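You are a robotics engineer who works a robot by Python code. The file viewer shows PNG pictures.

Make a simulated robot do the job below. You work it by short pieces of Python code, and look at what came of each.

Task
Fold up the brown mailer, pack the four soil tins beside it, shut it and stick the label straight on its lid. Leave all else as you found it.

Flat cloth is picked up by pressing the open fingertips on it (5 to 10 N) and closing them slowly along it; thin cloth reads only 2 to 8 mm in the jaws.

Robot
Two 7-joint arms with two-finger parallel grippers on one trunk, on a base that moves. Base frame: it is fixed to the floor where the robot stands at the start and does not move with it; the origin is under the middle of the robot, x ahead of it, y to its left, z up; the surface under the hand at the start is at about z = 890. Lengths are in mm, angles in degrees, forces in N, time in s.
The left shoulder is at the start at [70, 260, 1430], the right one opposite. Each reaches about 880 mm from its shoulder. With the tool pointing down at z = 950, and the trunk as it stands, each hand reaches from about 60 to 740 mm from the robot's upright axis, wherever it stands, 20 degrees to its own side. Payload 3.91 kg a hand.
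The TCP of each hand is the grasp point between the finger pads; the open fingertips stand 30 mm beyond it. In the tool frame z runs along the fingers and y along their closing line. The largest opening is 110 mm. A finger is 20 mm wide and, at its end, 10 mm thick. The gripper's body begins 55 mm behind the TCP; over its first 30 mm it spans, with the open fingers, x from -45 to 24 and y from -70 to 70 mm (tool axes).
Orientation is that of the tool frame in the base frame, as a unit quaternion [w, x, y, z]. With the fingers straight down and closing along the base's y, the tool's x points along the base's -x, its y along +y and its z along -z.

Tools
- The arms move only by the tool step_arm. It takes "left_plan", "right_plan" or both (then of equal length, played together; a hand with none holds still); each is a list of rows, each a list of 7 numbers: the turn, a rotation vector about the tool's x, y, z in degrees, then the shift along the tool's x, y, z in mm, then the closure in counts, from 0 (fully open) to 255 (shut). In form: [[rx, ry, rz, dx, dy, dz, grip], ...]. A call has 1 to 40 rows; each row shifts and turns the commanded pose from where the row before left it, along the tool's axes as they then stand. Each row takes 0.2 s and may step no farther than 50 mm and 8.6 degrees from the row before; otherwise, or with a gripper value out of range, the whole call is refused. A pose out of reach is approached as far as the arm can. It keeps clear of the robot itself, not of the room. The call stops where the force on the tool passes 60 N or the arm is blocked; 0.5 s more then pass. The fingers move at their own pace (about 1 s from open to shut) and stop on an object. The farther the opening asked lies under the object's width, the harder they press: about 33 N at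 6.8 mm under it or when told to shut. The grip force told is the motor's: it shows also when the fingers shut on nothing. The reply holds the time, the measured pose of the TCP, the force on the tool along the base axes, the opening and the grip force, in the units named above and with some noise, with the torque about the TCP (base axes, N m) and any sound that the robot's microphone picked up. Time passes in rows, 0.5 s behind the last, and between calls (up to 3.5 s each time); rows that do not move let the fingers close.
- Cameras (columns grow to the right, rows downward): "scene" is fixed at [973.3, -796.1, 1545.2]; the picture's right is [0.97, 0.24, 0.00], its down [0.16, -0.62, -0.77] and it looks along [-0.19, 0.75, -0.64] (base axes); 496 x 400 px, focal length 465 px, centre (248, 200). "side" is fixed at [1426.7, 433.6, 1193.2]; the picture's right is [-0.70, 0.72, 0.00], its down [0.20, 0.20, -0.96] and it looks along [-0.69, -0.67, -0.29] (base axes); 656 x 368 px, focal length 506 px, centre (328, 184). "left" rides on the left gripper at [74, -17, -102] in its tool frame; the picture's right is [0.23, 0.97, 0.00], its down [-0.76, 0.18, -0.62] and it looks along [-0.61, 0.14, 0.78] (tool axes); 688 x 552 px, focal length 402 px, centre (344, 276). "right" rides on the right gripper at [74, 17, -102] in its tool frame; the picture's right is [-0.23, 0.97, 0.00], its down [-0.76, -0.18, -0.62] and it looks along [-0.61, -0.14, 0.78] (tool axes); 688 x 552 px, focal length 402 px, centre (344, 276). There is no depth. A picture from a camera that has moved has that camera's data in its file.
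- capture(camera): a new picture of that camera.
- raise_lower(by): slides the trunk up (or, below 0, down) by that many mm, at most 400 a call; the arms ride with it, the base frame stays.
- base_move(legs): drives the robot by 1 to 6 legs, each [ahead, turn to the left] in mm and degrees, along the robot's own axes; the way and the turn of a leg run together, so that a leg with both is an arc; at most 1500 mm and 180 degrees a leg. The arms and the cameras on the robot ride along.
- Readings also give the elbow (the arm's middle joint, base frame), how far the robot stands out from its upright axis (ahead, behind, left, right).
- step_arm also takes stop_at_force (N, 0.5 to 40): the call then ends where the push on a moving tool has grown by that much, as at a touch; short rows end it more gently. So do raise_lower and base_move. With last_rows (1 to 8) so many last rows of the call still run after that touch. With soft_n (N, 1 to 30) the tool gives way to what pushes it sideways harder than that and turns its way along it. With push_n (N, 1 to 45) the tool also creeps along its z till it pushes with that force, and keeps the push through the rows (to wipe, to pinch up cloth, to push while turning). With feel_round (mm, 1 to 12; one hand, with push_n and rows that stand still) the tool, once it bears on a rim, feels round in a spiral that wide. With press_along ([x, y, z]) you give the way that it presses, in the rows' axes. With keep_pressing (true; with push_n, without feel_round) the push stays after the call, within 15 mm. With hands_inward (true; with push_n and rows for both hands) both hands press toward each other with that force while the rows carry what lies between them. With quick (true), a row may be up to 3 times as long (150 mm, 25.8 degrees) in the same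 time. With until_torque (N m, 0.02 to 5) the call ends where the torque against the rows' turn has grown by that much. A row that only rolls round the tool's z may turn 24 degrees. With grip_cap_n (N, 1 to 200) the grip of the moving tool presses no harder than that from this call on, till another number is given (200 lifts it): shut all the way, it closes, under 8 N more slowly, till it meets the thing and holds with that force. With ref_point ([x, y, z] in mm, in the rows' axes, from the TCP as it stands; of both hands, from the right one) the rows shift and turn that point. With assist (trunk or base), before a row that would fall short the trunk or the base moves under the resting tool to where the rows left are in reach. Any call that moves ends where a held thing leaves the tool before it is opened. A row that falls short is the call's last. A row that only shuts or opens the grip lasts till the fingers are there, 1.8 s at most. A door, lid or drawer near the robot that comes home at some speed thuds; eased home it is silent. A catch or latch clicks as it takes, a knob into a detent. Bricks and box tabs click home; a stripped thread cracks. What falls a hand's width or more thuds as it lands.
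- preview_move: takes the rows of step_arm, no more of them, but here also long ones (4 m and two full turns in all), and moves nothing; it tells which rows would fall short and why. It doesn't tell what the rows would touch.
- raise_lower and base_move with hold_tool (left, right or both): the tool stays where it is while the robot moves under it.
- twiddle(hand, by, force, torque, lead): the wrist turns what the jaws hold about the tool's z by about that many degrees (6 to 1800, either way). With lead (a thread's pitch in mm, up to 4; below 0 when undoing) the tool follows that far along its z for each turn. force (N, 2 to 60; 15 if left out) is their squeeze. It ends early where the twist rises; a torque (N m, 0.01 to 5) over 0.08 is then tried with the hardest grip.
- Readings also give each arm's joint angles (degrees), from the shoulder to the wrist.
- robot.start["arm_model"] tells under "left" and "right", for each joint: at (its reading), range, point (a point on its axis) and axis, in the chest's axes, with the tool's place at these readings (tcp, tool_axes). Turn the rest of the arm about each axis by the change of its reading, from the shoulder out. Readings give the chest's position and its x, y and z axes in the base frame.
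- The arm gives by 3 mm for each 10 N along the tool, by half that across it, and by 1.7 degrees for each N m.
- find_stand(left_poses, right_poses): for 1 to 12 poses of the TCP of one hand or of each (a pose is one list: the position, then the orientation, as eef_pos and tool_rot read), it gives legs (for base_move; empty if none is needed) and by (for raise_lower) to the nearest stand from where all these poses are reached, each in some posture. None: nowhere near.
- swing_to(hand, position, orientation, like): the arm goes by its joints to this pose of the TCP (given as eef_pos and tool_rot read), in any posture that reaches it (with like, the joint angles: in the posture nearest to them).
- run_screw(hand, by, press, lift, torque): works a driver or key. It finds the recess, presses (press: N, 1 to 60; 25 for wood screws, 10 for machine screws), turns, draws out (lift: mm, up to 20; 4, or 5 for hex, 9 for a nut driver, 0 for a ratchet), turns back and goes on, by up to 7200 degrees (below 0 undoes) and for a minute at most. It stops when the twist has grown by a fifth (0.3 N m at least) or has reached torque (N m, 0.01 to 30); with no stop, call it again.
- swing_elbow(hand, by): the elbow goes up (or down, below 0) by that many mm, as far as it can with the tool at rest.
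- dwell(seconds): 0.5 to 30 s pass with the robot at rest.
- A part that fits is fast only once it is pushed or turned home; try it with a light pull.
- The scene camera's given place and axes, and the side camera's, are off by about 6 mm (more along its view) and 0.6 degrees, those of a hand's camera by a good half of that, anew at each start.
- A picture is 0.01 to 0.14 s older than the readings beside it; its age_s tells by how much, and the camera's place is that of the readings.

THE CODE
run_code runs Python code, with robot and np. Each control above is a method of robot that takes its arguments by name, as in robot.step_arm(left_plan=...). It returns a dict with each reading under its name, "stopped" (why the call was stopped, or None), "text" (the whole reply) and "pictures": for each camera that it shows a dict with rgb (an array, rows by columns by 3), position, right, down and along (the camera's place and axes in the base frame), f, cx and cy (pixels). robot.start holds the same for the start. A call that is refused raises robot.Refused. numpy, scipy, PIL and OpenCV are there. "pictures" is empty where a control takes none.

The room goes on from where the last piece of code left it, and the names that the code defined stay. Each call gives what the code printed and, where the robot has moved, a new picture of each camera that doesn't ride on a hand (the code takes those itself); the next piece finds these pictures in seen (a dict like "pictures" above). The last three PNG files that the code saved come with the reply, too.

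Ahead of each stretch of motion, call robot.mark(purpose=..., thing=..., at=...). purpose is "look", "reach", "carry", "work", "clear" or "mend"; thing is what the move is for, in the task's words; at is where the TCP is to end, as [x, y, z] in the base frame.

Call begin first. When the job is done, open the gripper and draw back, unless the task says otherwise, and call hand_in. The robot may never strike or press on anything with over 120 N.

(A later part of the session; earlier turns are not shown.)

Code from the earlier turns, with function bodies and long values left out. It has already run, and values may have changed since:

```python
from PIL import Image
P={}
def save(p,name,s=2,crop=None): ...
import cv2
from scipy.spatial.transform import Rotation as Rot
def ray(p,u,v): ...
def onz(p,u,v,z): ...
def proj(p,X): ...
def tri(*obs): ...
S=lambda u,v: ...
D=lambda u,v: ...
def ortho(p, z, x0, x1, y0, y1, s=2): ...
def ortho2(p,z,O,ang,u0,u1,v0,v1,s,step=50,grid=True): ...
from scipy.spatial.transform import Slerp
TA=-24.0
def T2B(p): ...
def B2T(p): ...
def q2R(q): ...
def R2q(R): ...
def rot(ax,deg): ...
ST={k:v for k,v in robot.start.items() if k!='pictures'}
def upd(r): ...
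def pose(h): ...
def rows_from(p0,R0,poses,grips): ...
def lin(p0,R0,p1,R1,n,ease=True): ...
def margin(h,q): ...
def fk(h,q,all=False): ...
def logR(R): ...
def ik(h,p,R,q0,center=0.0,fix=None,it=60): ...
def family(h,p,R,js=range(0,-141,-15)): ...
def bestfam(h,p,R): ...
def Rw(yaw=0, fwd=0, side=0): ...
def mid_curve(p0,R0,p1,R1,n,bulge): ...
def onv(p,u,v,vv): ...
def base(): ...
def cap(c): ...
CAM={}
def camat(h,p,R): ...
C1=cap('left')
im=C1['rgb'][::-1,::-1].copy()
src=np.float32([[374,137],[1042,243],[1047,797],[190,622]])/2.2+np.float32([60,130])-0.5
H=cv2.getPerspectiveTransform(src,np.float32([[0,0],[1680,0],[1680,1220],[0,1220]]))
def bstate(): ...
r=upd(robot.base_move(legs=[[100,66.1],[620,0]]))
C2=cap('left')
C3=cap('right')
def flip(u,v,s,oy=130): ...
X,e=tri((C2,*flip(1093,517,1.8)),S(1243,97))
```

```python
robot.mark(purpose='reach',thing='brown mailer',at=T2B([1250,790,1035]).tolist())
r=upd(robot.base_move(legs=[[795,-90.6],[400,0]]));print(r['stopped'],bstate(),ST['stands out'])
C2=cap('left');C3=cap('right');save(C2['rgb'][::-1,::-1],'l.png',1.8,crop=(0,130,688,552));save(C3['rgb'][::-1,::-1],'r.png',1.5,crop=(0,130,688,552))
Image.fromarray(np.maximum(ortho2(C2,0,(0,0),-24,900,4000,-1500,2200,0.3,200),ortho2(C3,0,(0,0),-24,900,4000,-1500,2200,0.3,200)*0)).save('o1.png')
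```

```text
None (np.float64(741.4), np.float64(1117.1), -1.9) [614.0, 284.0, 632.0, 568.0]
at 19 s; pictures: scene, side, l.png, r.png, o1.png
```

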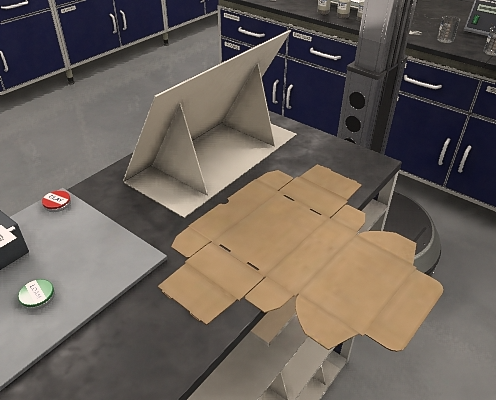

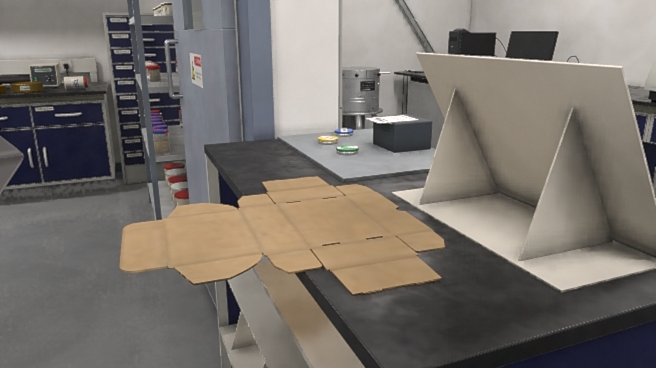

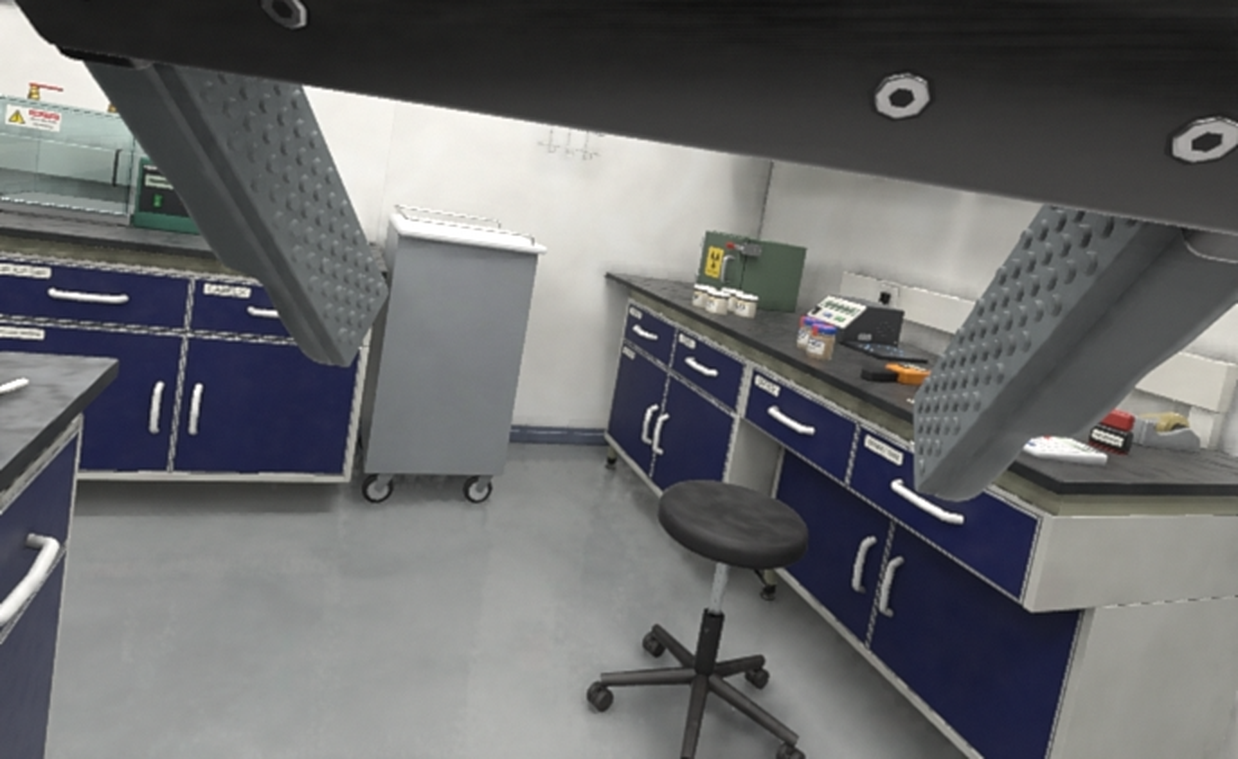

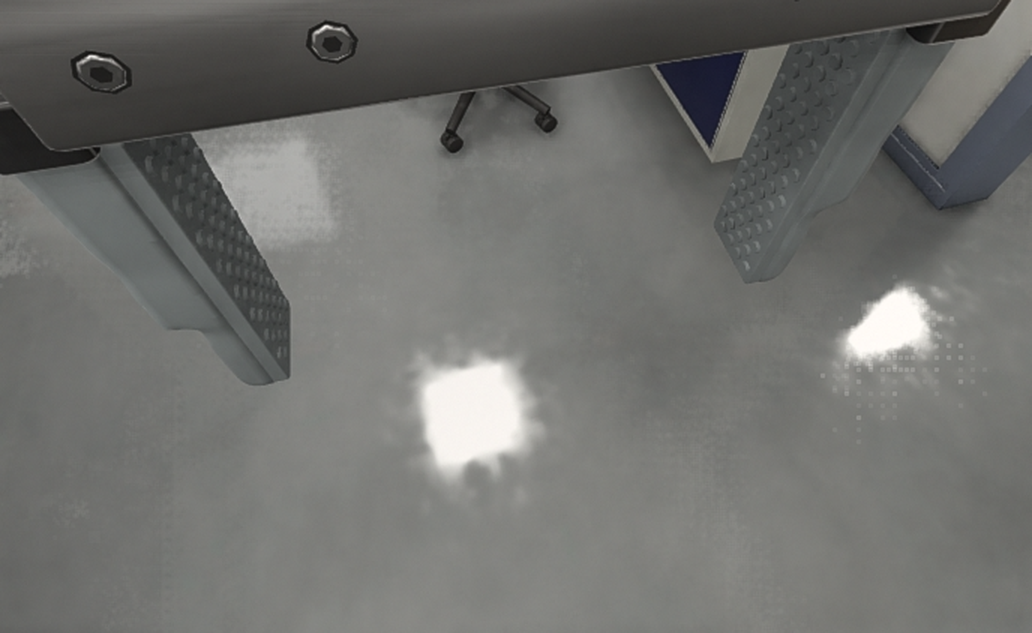

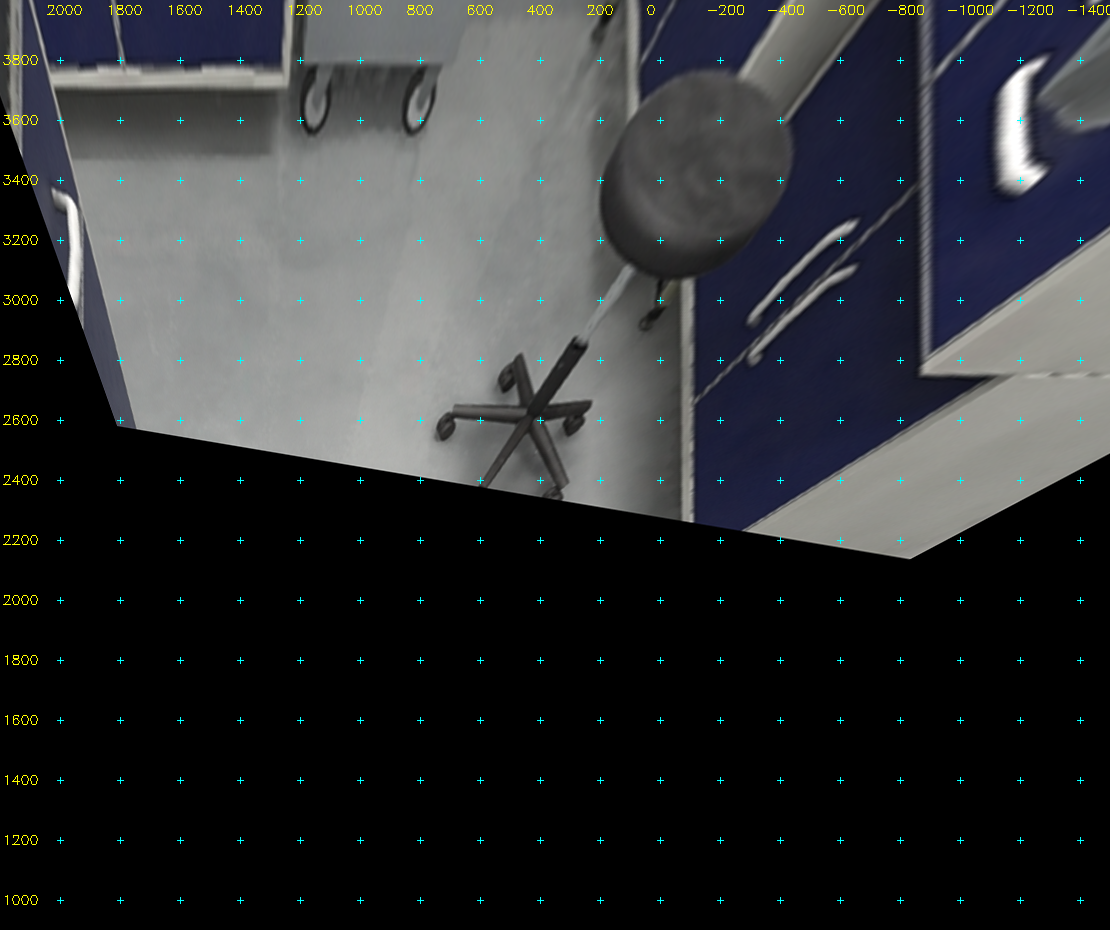

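```python
for uv in [(452,146),(547,126),(945,207),(985,203),(714,160)]: print(B2T(onz(C3,*flip(*uv,1.5),0)))
for X0 in (440,480,520):
 for dz in (0,-80,-150):
  print('X0',X0,dz)
  for nm,p,R in [('ctr y-90',[0,20,30],Rw(-90)),('ctr y180',[0,20,30],Rw(180)),('ctr hi',[0,20,150],Rw(-90)),('side',[0,245,30],Rw(-90,0,-20)),('in',[0,90,40],Rw(-90,0,15)),('front',[135,0,30],Rw(-90,0)),('front2',[135,60,30],Rw(-90,-10)),('near',[-120,0,60],Rw(-90,30))]:
    r=bestfam('left',np.array(p)+[X0,0,897-1430-dz],R)
    print('  ',nm,{k:(None if v is None else (np.round(v).astype(int).tolist(),round(margin('left',v)))) for k,v in r.items() if k=='B'})
```

```text
[2349.1  633.2    0. ]
[2358.   365.7    0. ]
[1828.3 -492.8    0. ]
[1813.7 -596.9    0. ]
[2120.8  -18.7    0. ]
X0 440 0
   ctr y-90 {'B': ([75, -2, -120, 82, -59, -11, 85], 21)}
   ctr y180 {'B': ([75, -2, -120, 82, -59, -11, -5], 21)}
   ctr hi {'B': ([93, -2, -120, 99, -60, -2, 99], 21)}
   side {'B': ([65, 44, -105, 97, -44, -8, 45], 40)}
   in {'B': ([82, -8, -135, 85, -61, -3, 95], 12)}
   front {'B': ([56, -13, -45, 23, -63, -56, 6], 10)}
   front2 {'B': None}
   near {'B': None}
X0 440 -80
   ctr y-90 {'B': ([86, -2, -120, 94, -60, -5, 95], 21)}
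   ctr y180 {'B': ([86, -2, -120, 94, -60, -5, 5], 21)}
   ctr hi {'B': ([105, -2, -120, 106, -57, 7, 105], 21)}
   side {'B': ([75, 48, -105, 109, -51, -7, 54], 33)}
   in {'B': ([95, -8, -135, 97, -59, 3, 103], 12)}
   front {'B': ([83, -11, -120, 52, -63, 12, 67], 12)}
   front2 {'B': ([82, -7, -120, 44, -69, 23, 55], 15)}
   near {'B': None}
X0 440 -150
   ctr y-90 {'B': ([97, -2, -120, 102, -59, 1, 102], 21)}
   ctr y180 {'B': ([97, -2, -120, 102, -59, 1, 12], 21)}
   ctr hi {'B': ([117, -1, -120, 109, -53, 16, 109], 22)}
   side {'B': ([84, 50, -105, 116, -56, -3, 62], 28)}
   in {'B': ([107, -8, -135, 105, -55, 10, 107], 12)}
   front {'B': ([93, -9, -120, 62, -64, 16, 74], 14)}
   front2 {'B': ([91, -4, -120, 57, -70, 26, 62], 14)}
   near {'B': None}
X0 480 0
   ctr y-90 {'B': ([75, -3, -120, 72, -58, -6, 78], 20)}
   ctr y180 {'B': ([75, -3, -120, 72, -58, -6, -12], 20)}
   ctr hi {'B': ([92, -2, -120, 90, -60, 2, 92], 21)}
   side {'B': ([67, 41, -105, 89, -45, -3, 43], 39)}
   in {'B': ([82, -8, -135, 75, -61, 2, 87], 12)}
   front {'B': None}
   front2 {'B': None}
   near {'B': ([76, -22, -135, 105, -79, -45, 139], 1)}
X0 480 -80
   ctr y-90 {'B': ([86, -2, -120, 85, -60, -1, 88], 21)}
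   ctr y180 {'B': ([86, -2, -120, 85, -60, -1, -2], 21)}
   ctr hi {'B': ([104, -1, -120, 97, -58, 10, 98], 22)}
   side {'B': ([76, 45, -105, 100, -51, -2, 52], 33)}
   in {'B': ([94, -8, -135, 88, -60, 7, 95], 12)}
   front {'B': ([82, -19, -135, 33, -57, 29, 63], 4)}
   front2 {'B': None}
   near {'B': None}
X0 480 -150
   ctr y-90 {'B': ([97, -2, -120, 93, -60, 5, 94], 21)}
   ctr y180 {'B': ([97, -2, -120, 93, -60, 5, 4], 21)}
   ctr hi {'B': ([114, -1, -120, 100, -56, 19, 101], 22)}
   side {'B': ([85, 47, -105, 108, -56, 2, 59], 28)}
   in {'B': ([105, -8, -135, 96, -57, 13, 99], 12)}
   front {'B': ([89, -14, -120, 41, -69, 21, 59], 9)}
   front2 {'B': ([90, -13, -135, 36, -66, 43, 55], 10)}
   near {'B': None}
X0 520 0
   ctr y-90 {'B': ([75, -6, -120, 61, -58, 0, 71], 17)}
   ctr y180 {'B': ([75, -6, -120, 61, -58, 0, -19], 17)}
   ctr hi {'B': ([91, -3, -120, 80, -61, 6, 84], 20)}
   side {'B': ([68, 37, -105, 79, -46, 3, 41], 38)}
   in {'B': ([81, -9, -135, 64, -61, 6, 79], 12)}
   front {'B': None}
   front2 {'B': None}
   near {'B': ([79, -18, -135, 101, -69, -43, 128], 5)}
X0 520 -80
   ctr y-90 {'B': ([86, -3, -120, 75, -60, 3, 80], 20)}
   ctr y180 {'B': ([86, -3, -120, 75, -60, 3, -10], 20)}
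   ctr hi {'B': ([103, -2, -120, 87, -60, 14, 89], 21)}
   side {'B': ([77, 41, -105, 91, -52, 3, 48], 32)}
   in {'B': ([93, -8, -135, 78, -61, 11, 87], 12)}
   front {'B': None}
   front2 {'B': None}
   near {'B': None}
X0 520 -150
   ctr y-90 {'B': ([96, -2, -120, 83, -61, 9, 86], 21)}
   ctr y180 {'B': ([96, -2, -120, 83, -61, 9, -4], 21)}
   ctr hi {'B': ([112, -2, -120, 90, -59, 22, 92], 21)}
   side {'B': ([86, 43, -105, 98, -57, 6, 55], 27)}
   in {'B': ([103, -8, -135, 86, -59, 17, 91], 12)}
   front {'B': None}
   front2 {'B': None}
   near {'B': ([99, -18, -120, 121, -81, -29, 142], 3)}
at 19 s; pictures: none, as the robot has not moved
```

```python
for u in (345,400): print('column',onv(seen['scene'],u,100,1117))
robot.mark(purpose='reach',thing='brown mailer',at=T2B([840,593,1035]).tolist())
r=upd(robot.base_move(legs=[[610,0],[1310,-178.1]]));print(r['stopped'],bstate(),ST['stands out'])
C2=cap('left');C3=cap('right');save(C2['rgb'][::-1,::-1],'l.png',1.8,crop=(0,130,688,552));save(C3['rgb'][::-1,::-1],'r.png',1.5,crop=(0,130,688,552))
```

```text
column [ 530.1 1117.   736.5]
column [ 731.5 1117.   801. ]
None (np.float64(1321.0), np.float64(235.7), 179.2) [615.0, 284.0, 633.0, 568.0]
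at 31 s; pictures: scene, side, l.png, r.png
```

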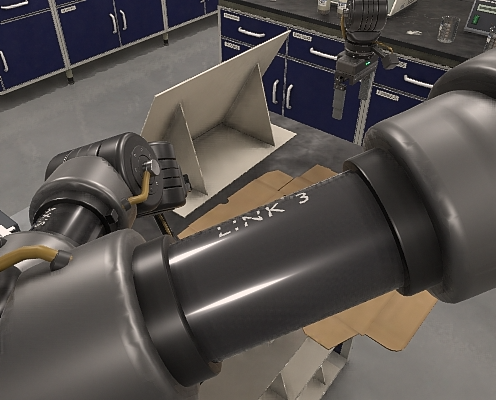

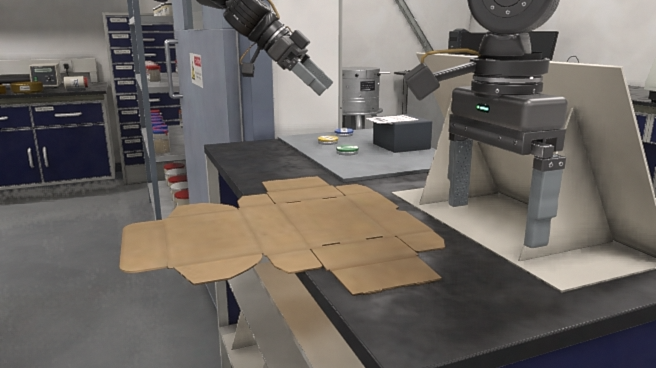

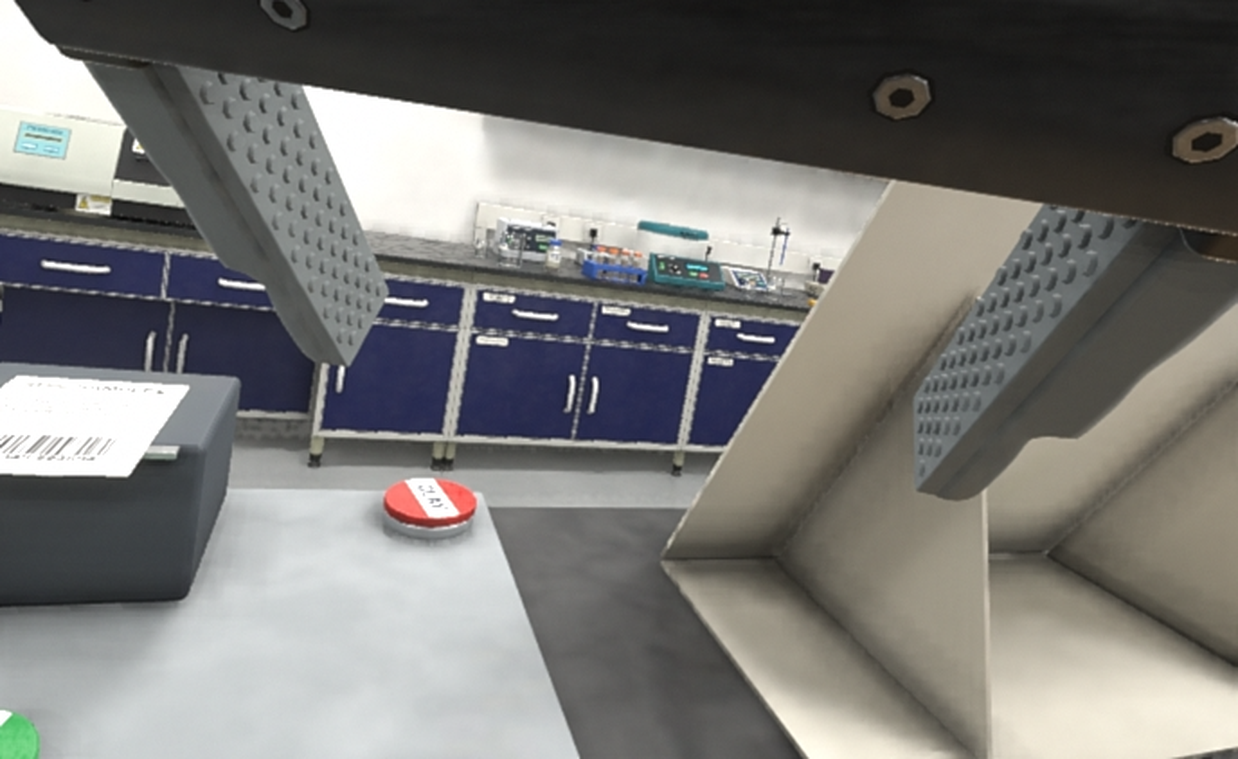

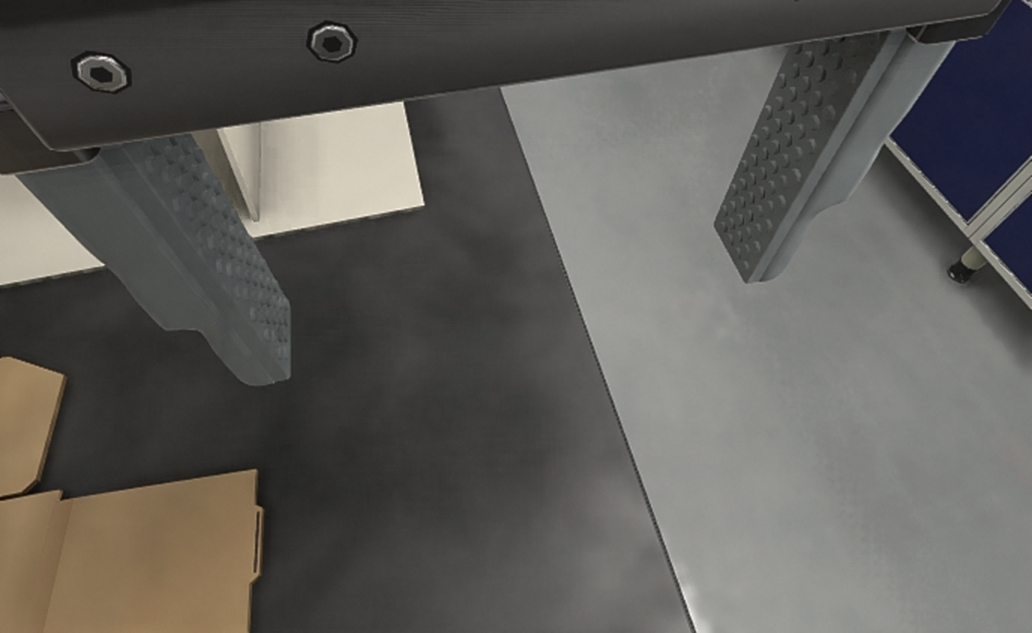

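```python
save(C3['rgb'][::-1,::-1],'r.png',6,crop=(0,350,220,552))
D1=cap('side');save(D1,'d.png',5,crop=(390,0,620,260))
C3b=C3
save(C3['rgb'][::-1,::-1],'r2.png',6,crop=(460,180,660,340))
print(pose('right'))
```

```text
(array([ 964.4,  218.5, 1034.9]), array([[ 0.9, -0.4,  0. ],
       [-0.4, -0.9, -0. ],
       [ 0. ,  0. , -1. ]]))
at 31 s; pictures: r.png, d.png, r2.png
```

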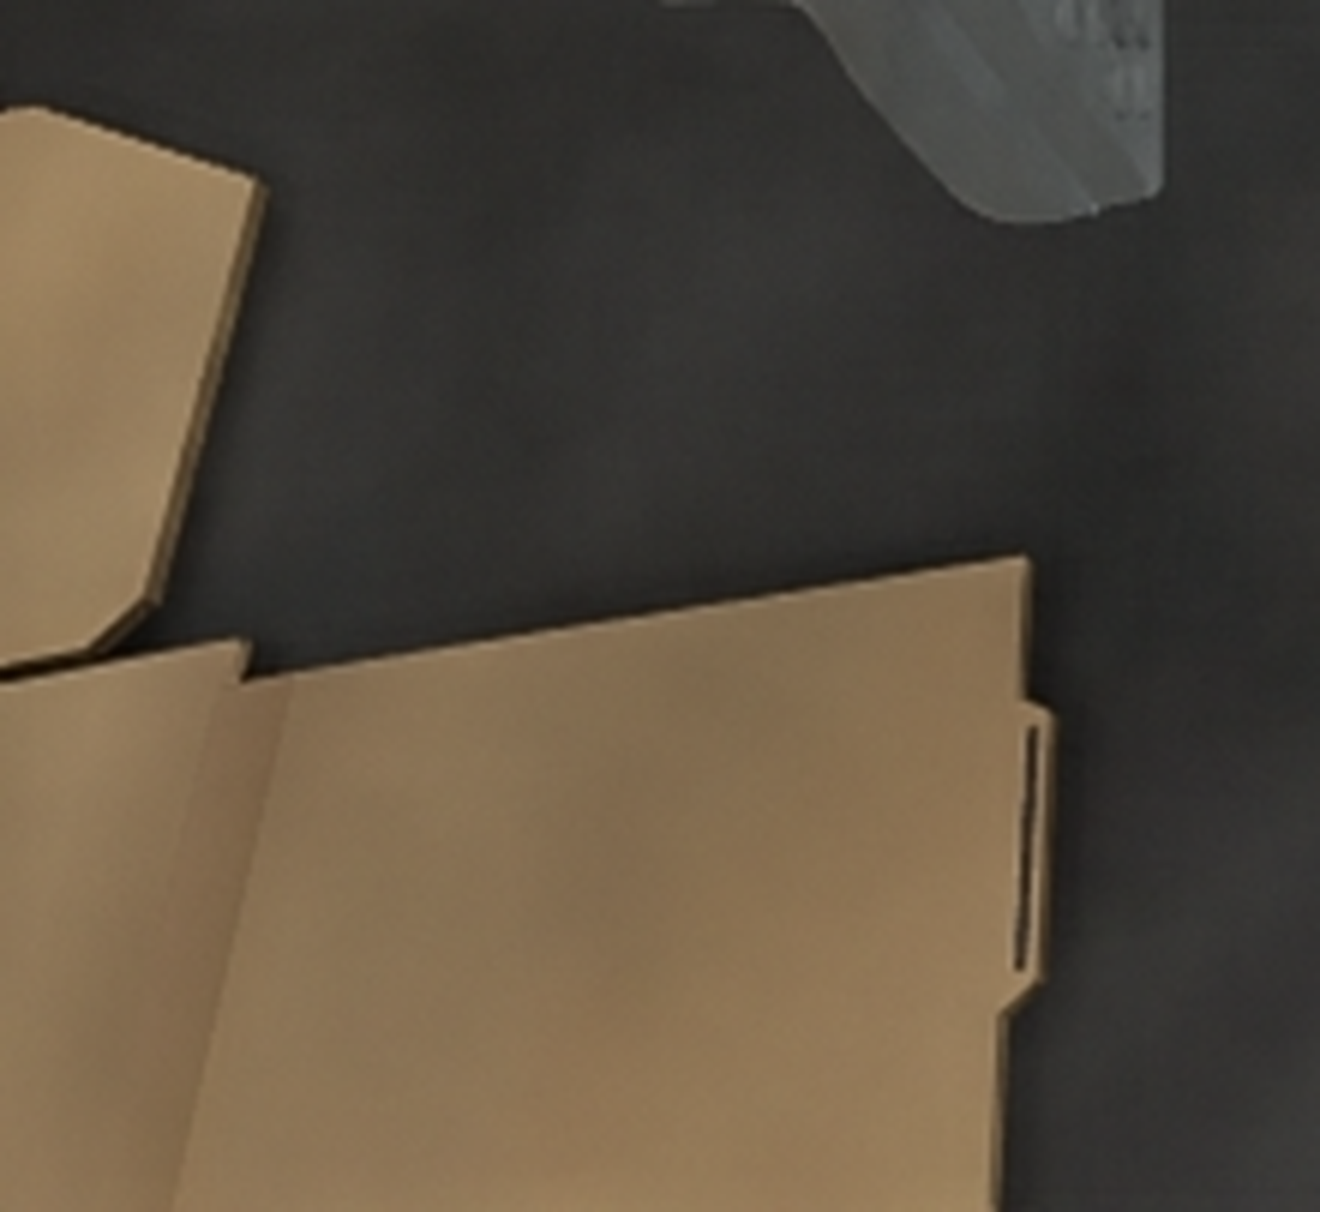

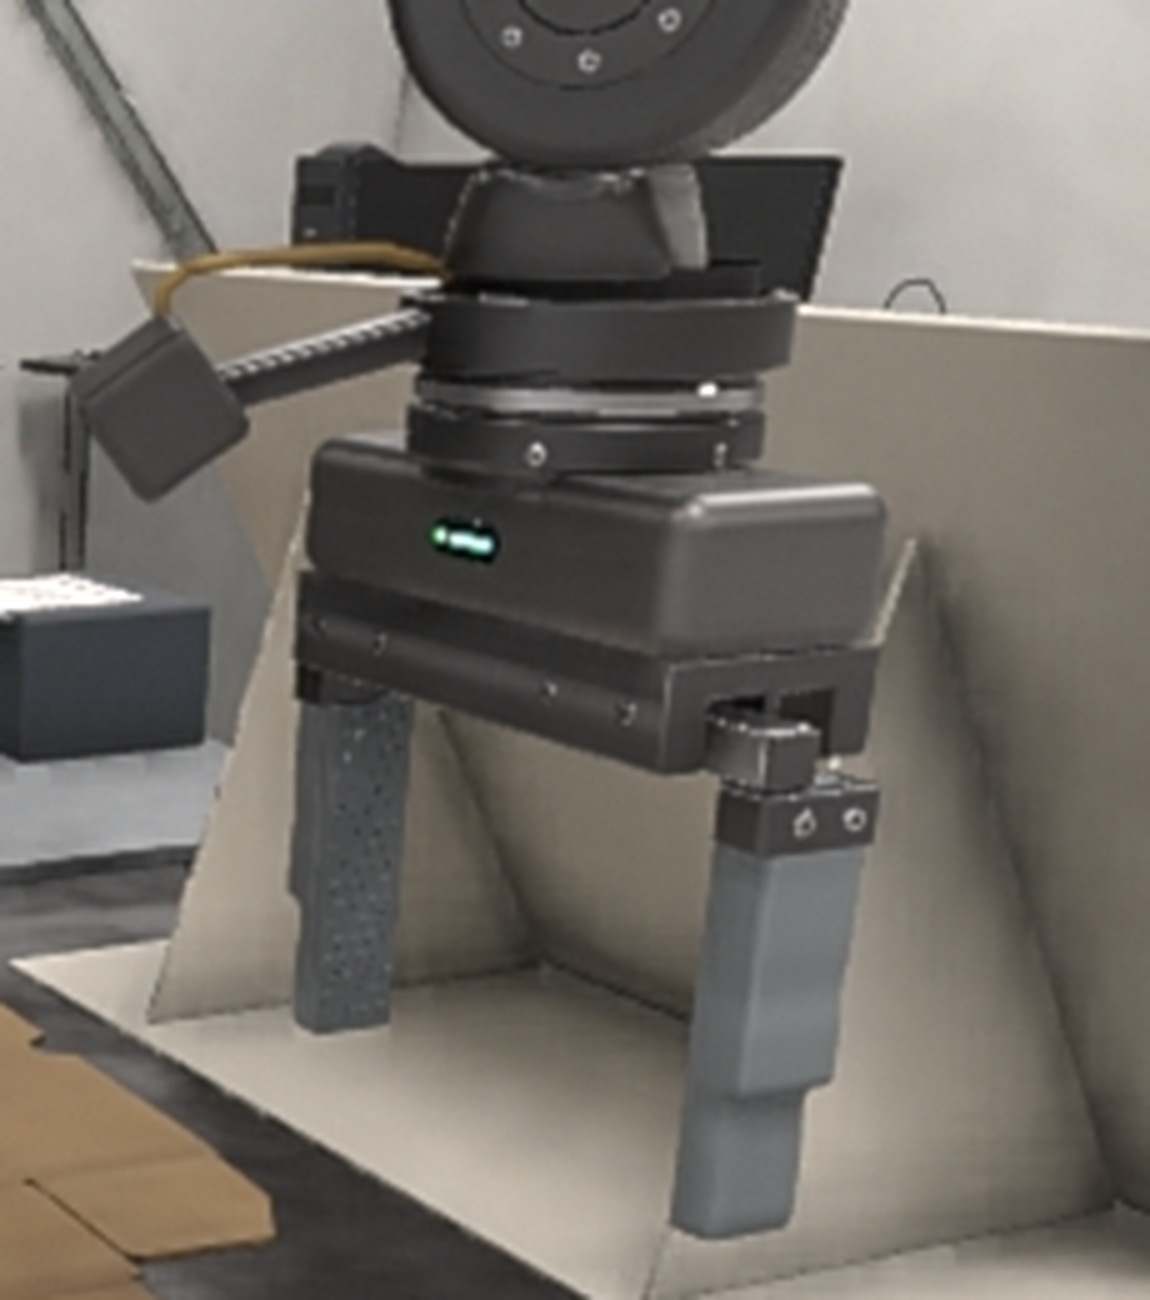

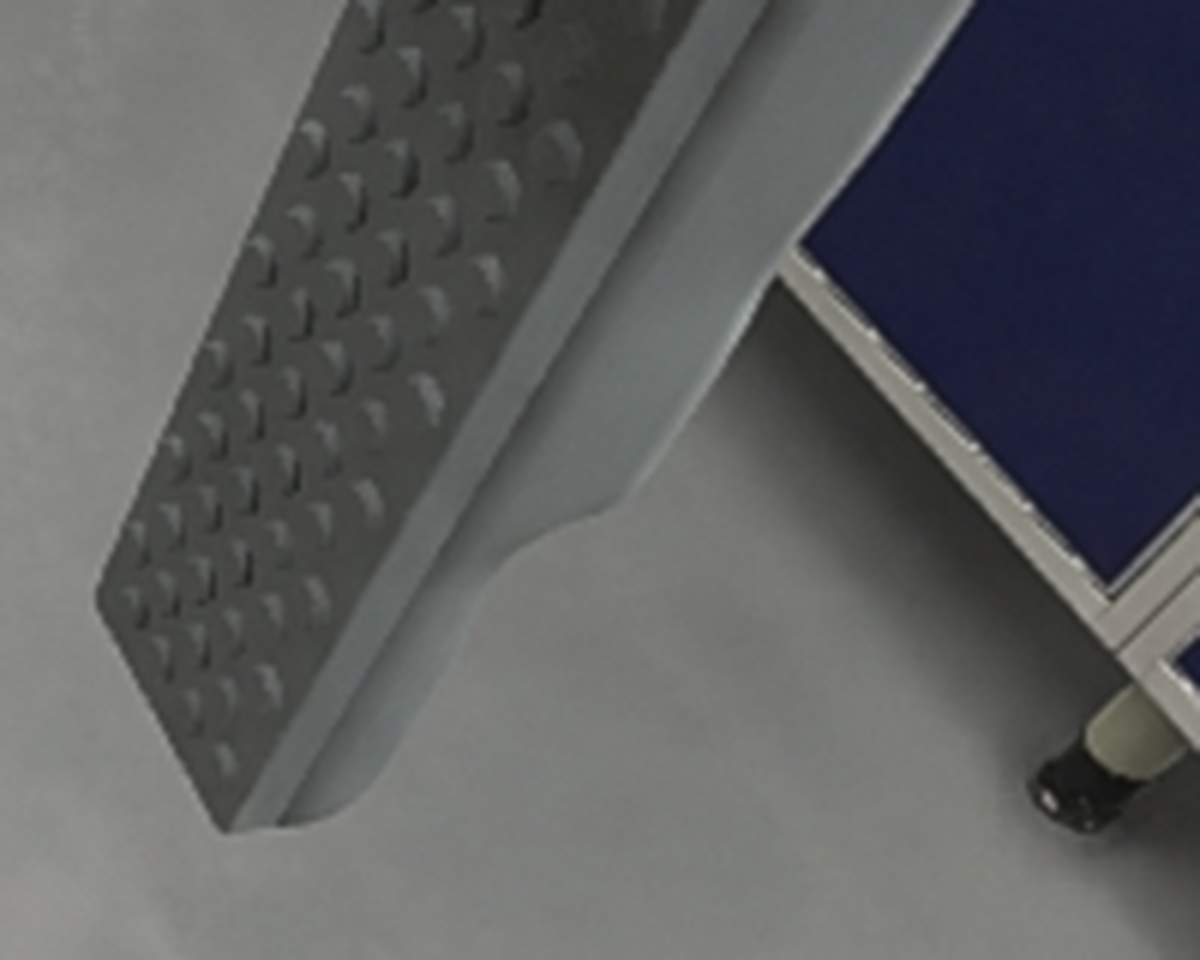

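```python
from scipy.interpolate import CubicSpline, PchipInterpolator
from scipy.spatial.transform import RotationSpline
W={'o':np.array([853.5,-115.2,895.]),'a':153.4}
def RW(): return rot([0,0,1],W['a'])
def W2B(p): return W['o']+np.asarray(p,float)@RW().T
def B2W(p): return (np.asarray(p,float)-W['o'])@RW()
def wpose(h):
    p,R=pose(h);return B2W(p),RW().T@R
def G(op): return float(np.clip(255*(1-op/110),0,255))
GR={'left':0.,'right':0.}
def path(start,wps,v=35,w=6.5,n=None,ease=True,pt=None):
    """smooth path through waypoints (W frame). pt: tool point that is interpolated"""
    pt=np.zeros(3) if pt is None else np.array(pt,float)
    ps=[start[0]+start[1]@pt]+[np.asarray(a[0],float) for a in wps];Rs=[start[1]]+[a[1] for a in wps]
    d=[max(np.linalg.norm(ps[i+1]-ps[i])/v,np.degrees(np.linalg.norm(logR(Rs[i].T@Rs[i+1])))/w,0.05) for i in range(len(wps))]
    t=np.r_[0,np.cumsum(d)]
    sp=PchipInterpolator(t,np.array(ps)) if len(ps)>2 else (lambda x:ps[0]+(ps[1]-ps[0])*x/t[1])
    sl=Slerp(t,Rot.from_matrix(Rs))
    if n is None: n=int(np.ceil(t[-1]*(1.2 if ease else 1)))
    out=[]
    for i in range(1,n+1):
        x=i/n
        if ease: x=0.6*x+0.4*(3*x*x-2*x**3)
        x=min(x*t[-1],t[-1]);R=sl(x).as_matrix();out.append((np.array(sp(x))-R@pt,R))
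    return out
def mkrows(h,pp,g,start=None):
    p0,R0=start if start is not None else wpose(h)
    n=len(pp)
    if g is None: g=GR[h]
    gs=[g]*n if np.isscalar(g) else list(g)
    return rows_from(p0,R0,pp,gs)
def show(hs=('left','right')):
    for h in hs:
        p,R=wpose(h)
        print(h,'tcp',p,'tip',p+R@[0,0,30],'z',np.round(R[:,2],2).tolist(),'x',np.round(R[:,0],2).tolist(),'F',np.array(ST[h+'_ft_force'])@RW(),'op',ST[h+'_gripper_width'],ST[h+'_gripper_force'],'q',np.round(ST[h+'_joint angles']).astype(int).tolist())
def go(L=None,R=None,gl=None,gr=None,prev=False,sl=None,sr=None,quiet=False,**kw):
    n=max(len(L or []),len(R or []));a={}
    for h,pp,g,s in (('left',L,gl,sl),('right',R,gr,sr)):
        if pp:
            pp=list(pp)+[pp[-1]]*(n-len(pp))
            if g is not None and not np.isscalar(g): g=list(g)+[g[-1]]*(n-len(g))
            a[h+'_plan']=mkrows(h,pp,g,s)
    if prev:
        r=robot.preview_move(**a);print('PREVIEW',n,r['text']);return r
    r=upd(robot.step_arm(**a,**kw))
    for h in ('left','right'):
        if h+'_plan' in a: GR[h]=a[h+'_plan'][-1][6]
    extra={k:v for k,v in r.items() if k not in robot.start and k!='pictures'}
    print('rows',n,'t',r.get('t'),'stopped:',r['stopped'],extra)
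    if not quiet: show()
    return r
def mark(purpose,thing,atW): robot.mark(purpose=purpose,thing=thing,at=[round(float(x),1) for x in W2B(atW)])
show()
b,Rb=base();print('robot in W',B2W(b))
Lh=(np.array([70,50,110.]),Rw(-90));Rh=(np.array([0,-85,120.]),Rw(90,0,20))
n=20
Lp=path(wpose('left'),[Lh],n=n);Rp=path(wpose('right'),[Rh],n=n)
go(Lp,Rp,0,255,prev=True)
Lp2=Lp+path(Lh,[([80,40,31],Rw(-90)),([60,40,75],Rw(-90)),([-20,40,75],Rw(-90))],n=10);Rp2=Rp+path(Rh,[([0,-60,31],Rw(90,0,20))],n=4)
go(Lp2,Rp2,0,255,prev=True)
```

```text
left tcp [ 61.1 258.2 203.1] tip [ 80.7 248.4 182.6] z [0.66, -0.33, -0.68] x [-0.61, 0.3, -0.73] F [0.2 0.3 0.6] op 110.0 0.1 q [60, 57, -81, 115, -29, -34, 91]
right tcp [  50.3 -348.   139.9] tip [  50.3 -348.   109.9] z [0.0, 0.0, -1.0] x [-1.0, -0.03, 0.0] F [ 0.  -0.4 -1.6] op 110.1 0.0 q [72, 43, -85, 85, -82, -12, 131]
robot in W [-494.2  -16.2 -895. ]
PREVIEW 20 every row is in reach
PREVIEW 30 every row is in reach
at 31 s; pictures: scene, side
```

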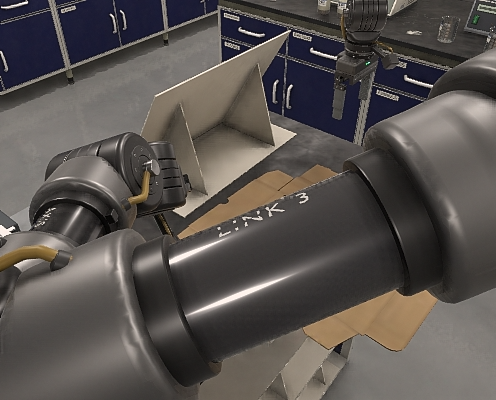

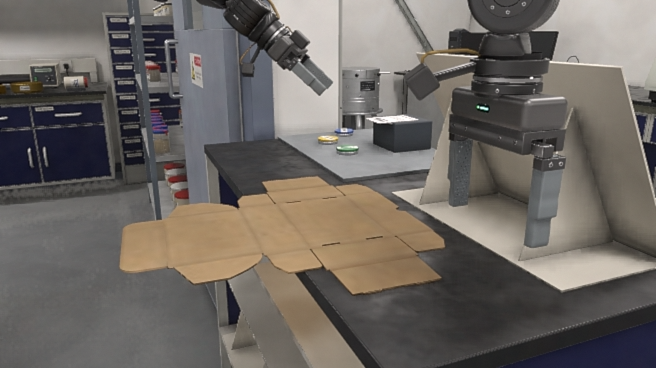

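```python
mark('reach','brown mailer',Lh[0])
VIEWS=[]
def snap(tag,cams=('left','right')):
    o={}
    for c in cams:
        p=cap(c);p=dict(p);p['cam']=c;p['tag']=tag
        if c in('left','right'): p['tcp']=pose(c);p['op']=ST[c+'_gripper_width']
        VIEWS.append(p);o[c]=p
    return o
r=go(Lp[:14],Rp[:14],0,list(np.linspace(0,255,20))[:14])
print('expected',Lp[13][0],Rp[13][0])
V1=snap('in1')
n=6
r=go(path(wpose('left'),[Lh],n=n),path(wpose('right'),[Rh],n=n),0,list(np.linspace(190,255,n)))
V2=snap('hover')
def both(V,name='b.png',s=1.3):
    ims=[V[c]['rgb'][:420] for c in V if c in('left','right')]
    save(np.hstack(ims),name,s)
both(V1,'a.png');both(V2,'b.png')
```

```text
rows 14 t 33.8 stopped: None {"left joints allow a turn about the tool's z of": [270.0, -100.0], "right joints allow a turn about the tool's z of": [90.0, -270.0]}
left tcp [ 65.6 105.4 136.3] tip [ 70.1 100.1 107.1] z [0.15, -0.18, -0.97] x [-0.26, 0.94, -0.21] F [0.  0.1 0.5] op 110.0 0.0 q [75, 20, -93, 85, -67, -16, 75]
right tcp [  11.8 -154.   127.5] tip [  13.5 -146.2   98.6] z [0.05, 0.26, -0.96] x [-0.39, -0.88, -0.26] F [-0.4 -0.1 -0.2] op 35.2 0.0 q [75, 32, -98, 99, -61, -12, 88]
expected [ 67.6 105.5 134.8] [  13.4 -155.1  125.3]
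rows 6 t 35.6 stopped: None {"left joints allow a turn about the tool's z of": [260.0, -120.0], "right joints allow a turn about the tool's z of": [110.0, -260.0]}
left tcp [ 70.7  50.6 109.7] tip [70.6 50.7 79.7] z [-0.01, 0.0, -1.0] x [-0.0, 1.0, 0.0] F [ 0.  -0.7 -0.2] op 110.0 0.0 q [77, 0, -101, 59, -74, -5, 58]
right tcp [  0.4 -86.  118.4] tip [  0.3 -75.8  90.2] z [-0.0, 0.34, -0.94] x [-0.01, -0.94, -0.34] F [-0.   0.2  0.5] op 0.1 25.4 q [73, 25, -98, 96, -57, -10, 68]
at 36 s; pictures: scene, side, a.png, b.png
```

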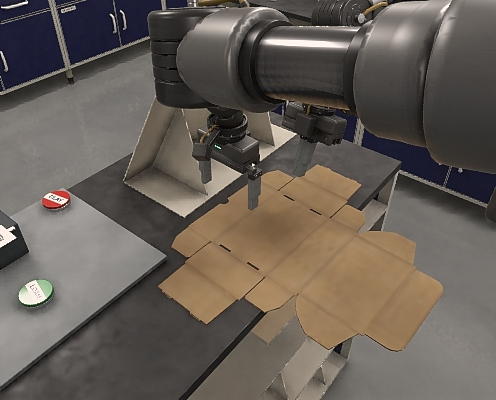

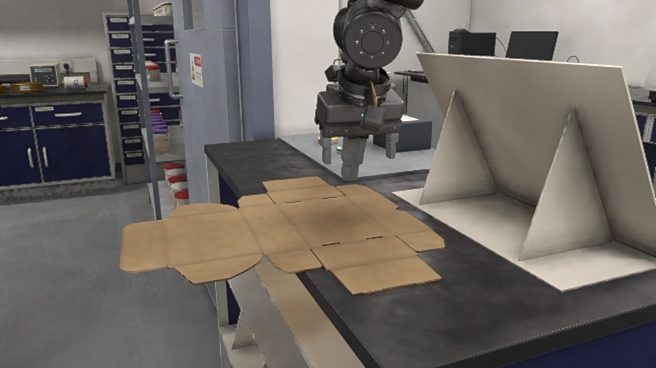

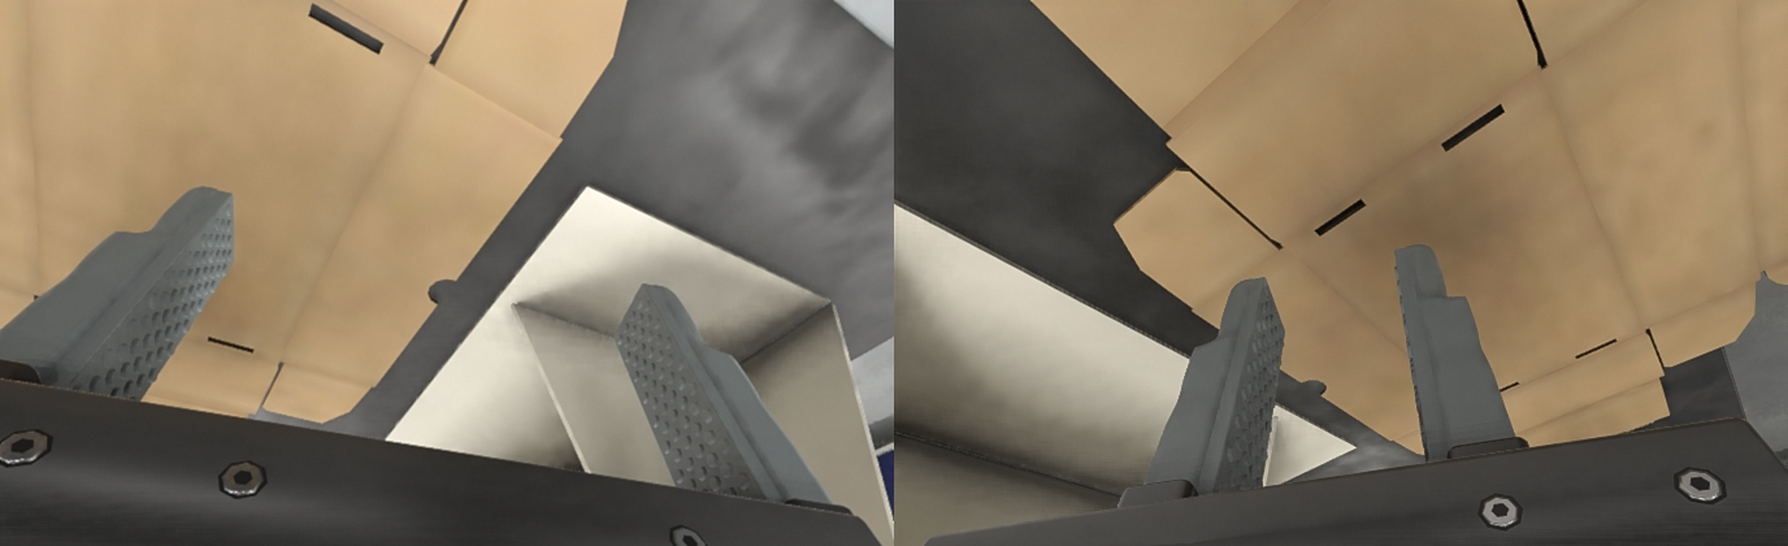

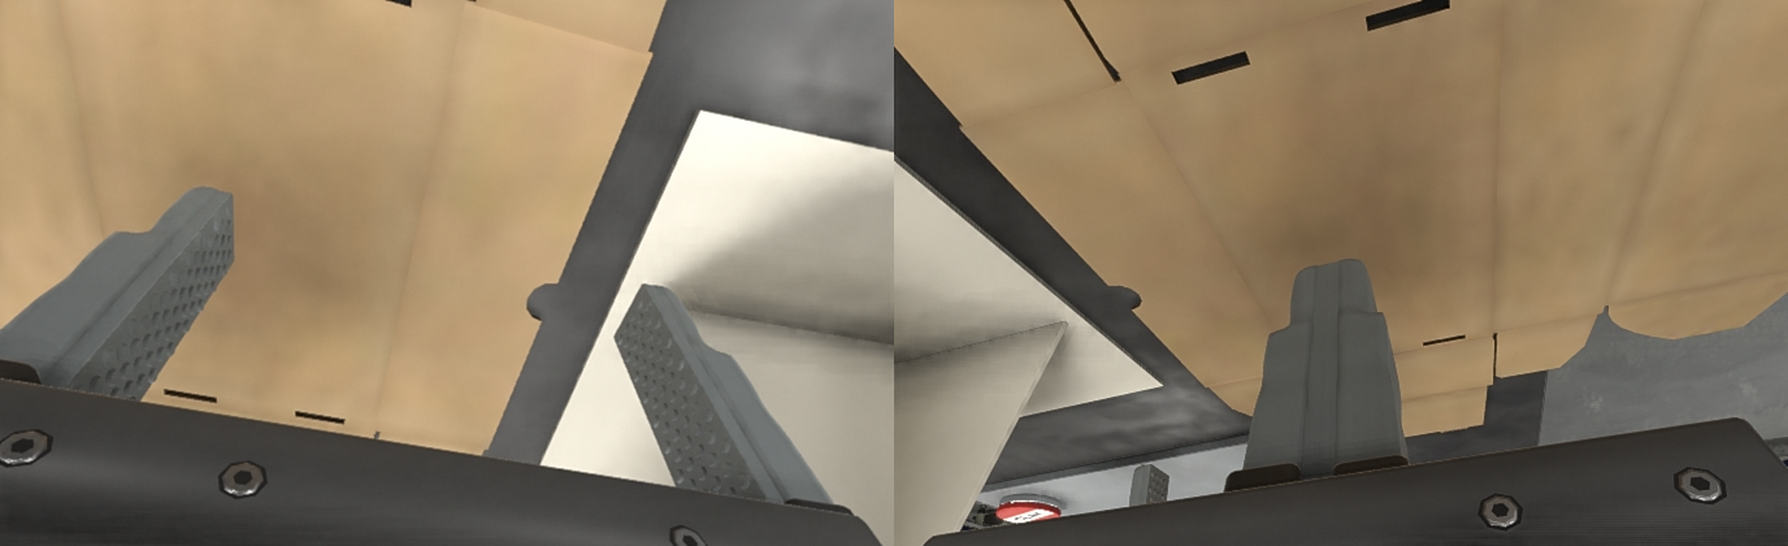

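```python
def blob(p,u,v,r=30,thr=70):
    g=p['rgb'].astype(float).mean(2);u0,v0=int(u),int(v)
    x0,y0=max(u0-r,0),max(v0-r,0);sub=g[y0:v0+r,x0:u0+r]
    bg=np.median(sub);w=np.clip((bg*0.85-sub)/(bg*0.85-sub.min()),0,1)
    n,lab=cv2.connectedComponents((w>0.3).astype(np.uint8))
    ys,xs=np.nonzero(lab>0);k=np.argmin((xs+x0-u)**2+(ys+y0-v)**2);m=cv2.dilate((lab==lab[ys[k],xs[k]]).astype(np.uint8),np.ones((3,3)))>0
    w=np.clip(w*1.5,0,1)*m;Y,X=np.mgrid[:sub.shape[0],:sub.shape[1]]
    return (X*w).sum()/w.sum()+x0+0.5,(Y*w).sum()/w.sum()+y0+0.5
l1,r1,l2,r2=V1['left'],V1['right'],V2['left'],V2['right']
f=lambda u,v:(u/1.3,v/1.3);g_=lambda u,v:((u-894.4)/1.3,v/1.3)
OBS=[]
for p,nm,uv,r_ in [(l1,'sFL',f(346,28),40),(l1,'sFR',f(230,345),25),(r1,'sFR',g_(1340,218),30),(r1,'sBR',g_(1473,128),35),(r1,'sBL',g_(1596,349),22),
   (l2,'sBR',f(190,396),26),(l2,'sFR',f(320,418),24),(r2,'sFR',g_(1211,68),40),(r2,'sBL',g_(1444,340),22),
   (P['scene'],'sFR',(867/3,594/3),8),(P['scene'],'sBR',(947/3,636/3),8),(P['scene'],'sFL',(675/3,744/3),9),(P['scene'],'sBL',(759/3,798/3),9),
   (P['side'],'sFR',D(1058,311)[1:],12),(P['side'],'sBR',D(884,337)[1:],12),(P['side'],'sBL',D(735,167)[1:],10),(P['side'],'sFL',D(878,152)[1:],10)]:
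    c=blob(p,*uv,r=r_);OBS.append((p,nm,c,0.5));print(nm,np.array(uv),np.array(c))
P['scene']['cam']='scene';P['side']['cam']='side'
OBS+=[(l1,'stand',f(587,187),1),(l2,'stand',f(700,111),1),(r1,'stand',g_(1355,448),1),(r2,'stand',g_(1163,385),1),(P['scene'],'stand',(553/3,651/3),1),(P['side'],'stand',D(1127,130)[1:],1),
 (l1,'tFL',f(563,139),1),(l2,'tFL',f(653,52),1),(r2,'tFL',g_(1208,388),1.5),(r2,'tFR',g_(960,127),1),(r1,'tFR',g_(1191,311),1),(l1,'tFR',f(374,388),1.5),(l2,'tFR',f(485,452),1.5),
 (l1,'cFL',f(433,62),1.5),(l1,'cFR',f(281,364),1.5),(r1,'cFR',g_(1280,246),1.5),(r2,'cFR',g_(1117,77),1.5),(r1,'cBR',g_(1543,66),1.5),(r1,'cBL',g_(1648,331),1.5),(r2,'cBL',g_(1495,335),1.5)]
for h,pts in (('left',[f(233,193),f(234,247),f(645,285),f(615,329)]),):
    print(proj(CAM[h],[[10,-55,30],[-10,-55,30],[10,55,30],[-10,55,30]]),np.array(pts))
print(proj(CAM['right'],[[10,-55,30],[-10,-55,30],[10,55,30],[-10,55,30]]),np.array([[288,350],[318,405],[743,254],[743,322]])/1.5)
save(l2,'a.png',8,crop=(130,130,230,220));save(l2,'b.png',8,crop=(450,200,550,290))
```

```text
sFL [266.2  21.5] [265.7  22.5]
sFR [176.9 265.4] [177.2 265.3]
sFR [342.8 167.7] [343.7 167.4]
sBR [445.1  98.5] [445.6  98.5]
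sBL [539.7 268.5] [540.4 268.4]
sBR [146.2 304.6] [146.6 304.7]
sFR [246.2 321.5] [246.  321.3]
sFR [243.5  52.3] [244.2  52.4]
sBL [422.8 261.5] [423.4 261.9]
sFR [289. 198.] [289.  197.9]
sBR [315.7 212. ] [315.6 211.9]
sFL [225. 248.] [225.1 248.1]
sBL [253. 266.] [252.9 266.1]
sFR [374.5 237.8] [374.8 237.8]
sBR [331.  244.2] [331.1 244.3]
sBL [293.8 201.8] [293.6 202. ]
sFL [329.5 198. ] [332.8 197.5]
[[193.7 157.3]
 [193.8 207.8]
 [490.5 220.4]
 [468.8 261.7]] [[179.2 148.5]
 [180.  190. ]
 [496.2 219.2]
 [473.1 253.1]]
[[197.2 215.8]
 [218.9 257.2]
 [493.  152.3]
 [493.  203. ]] [[192.  233.3]
 [212.  270. ]
 [495.3 169.3]
 [495.3 214.7]]
at 36 s; pictures: a.png, b.png
```

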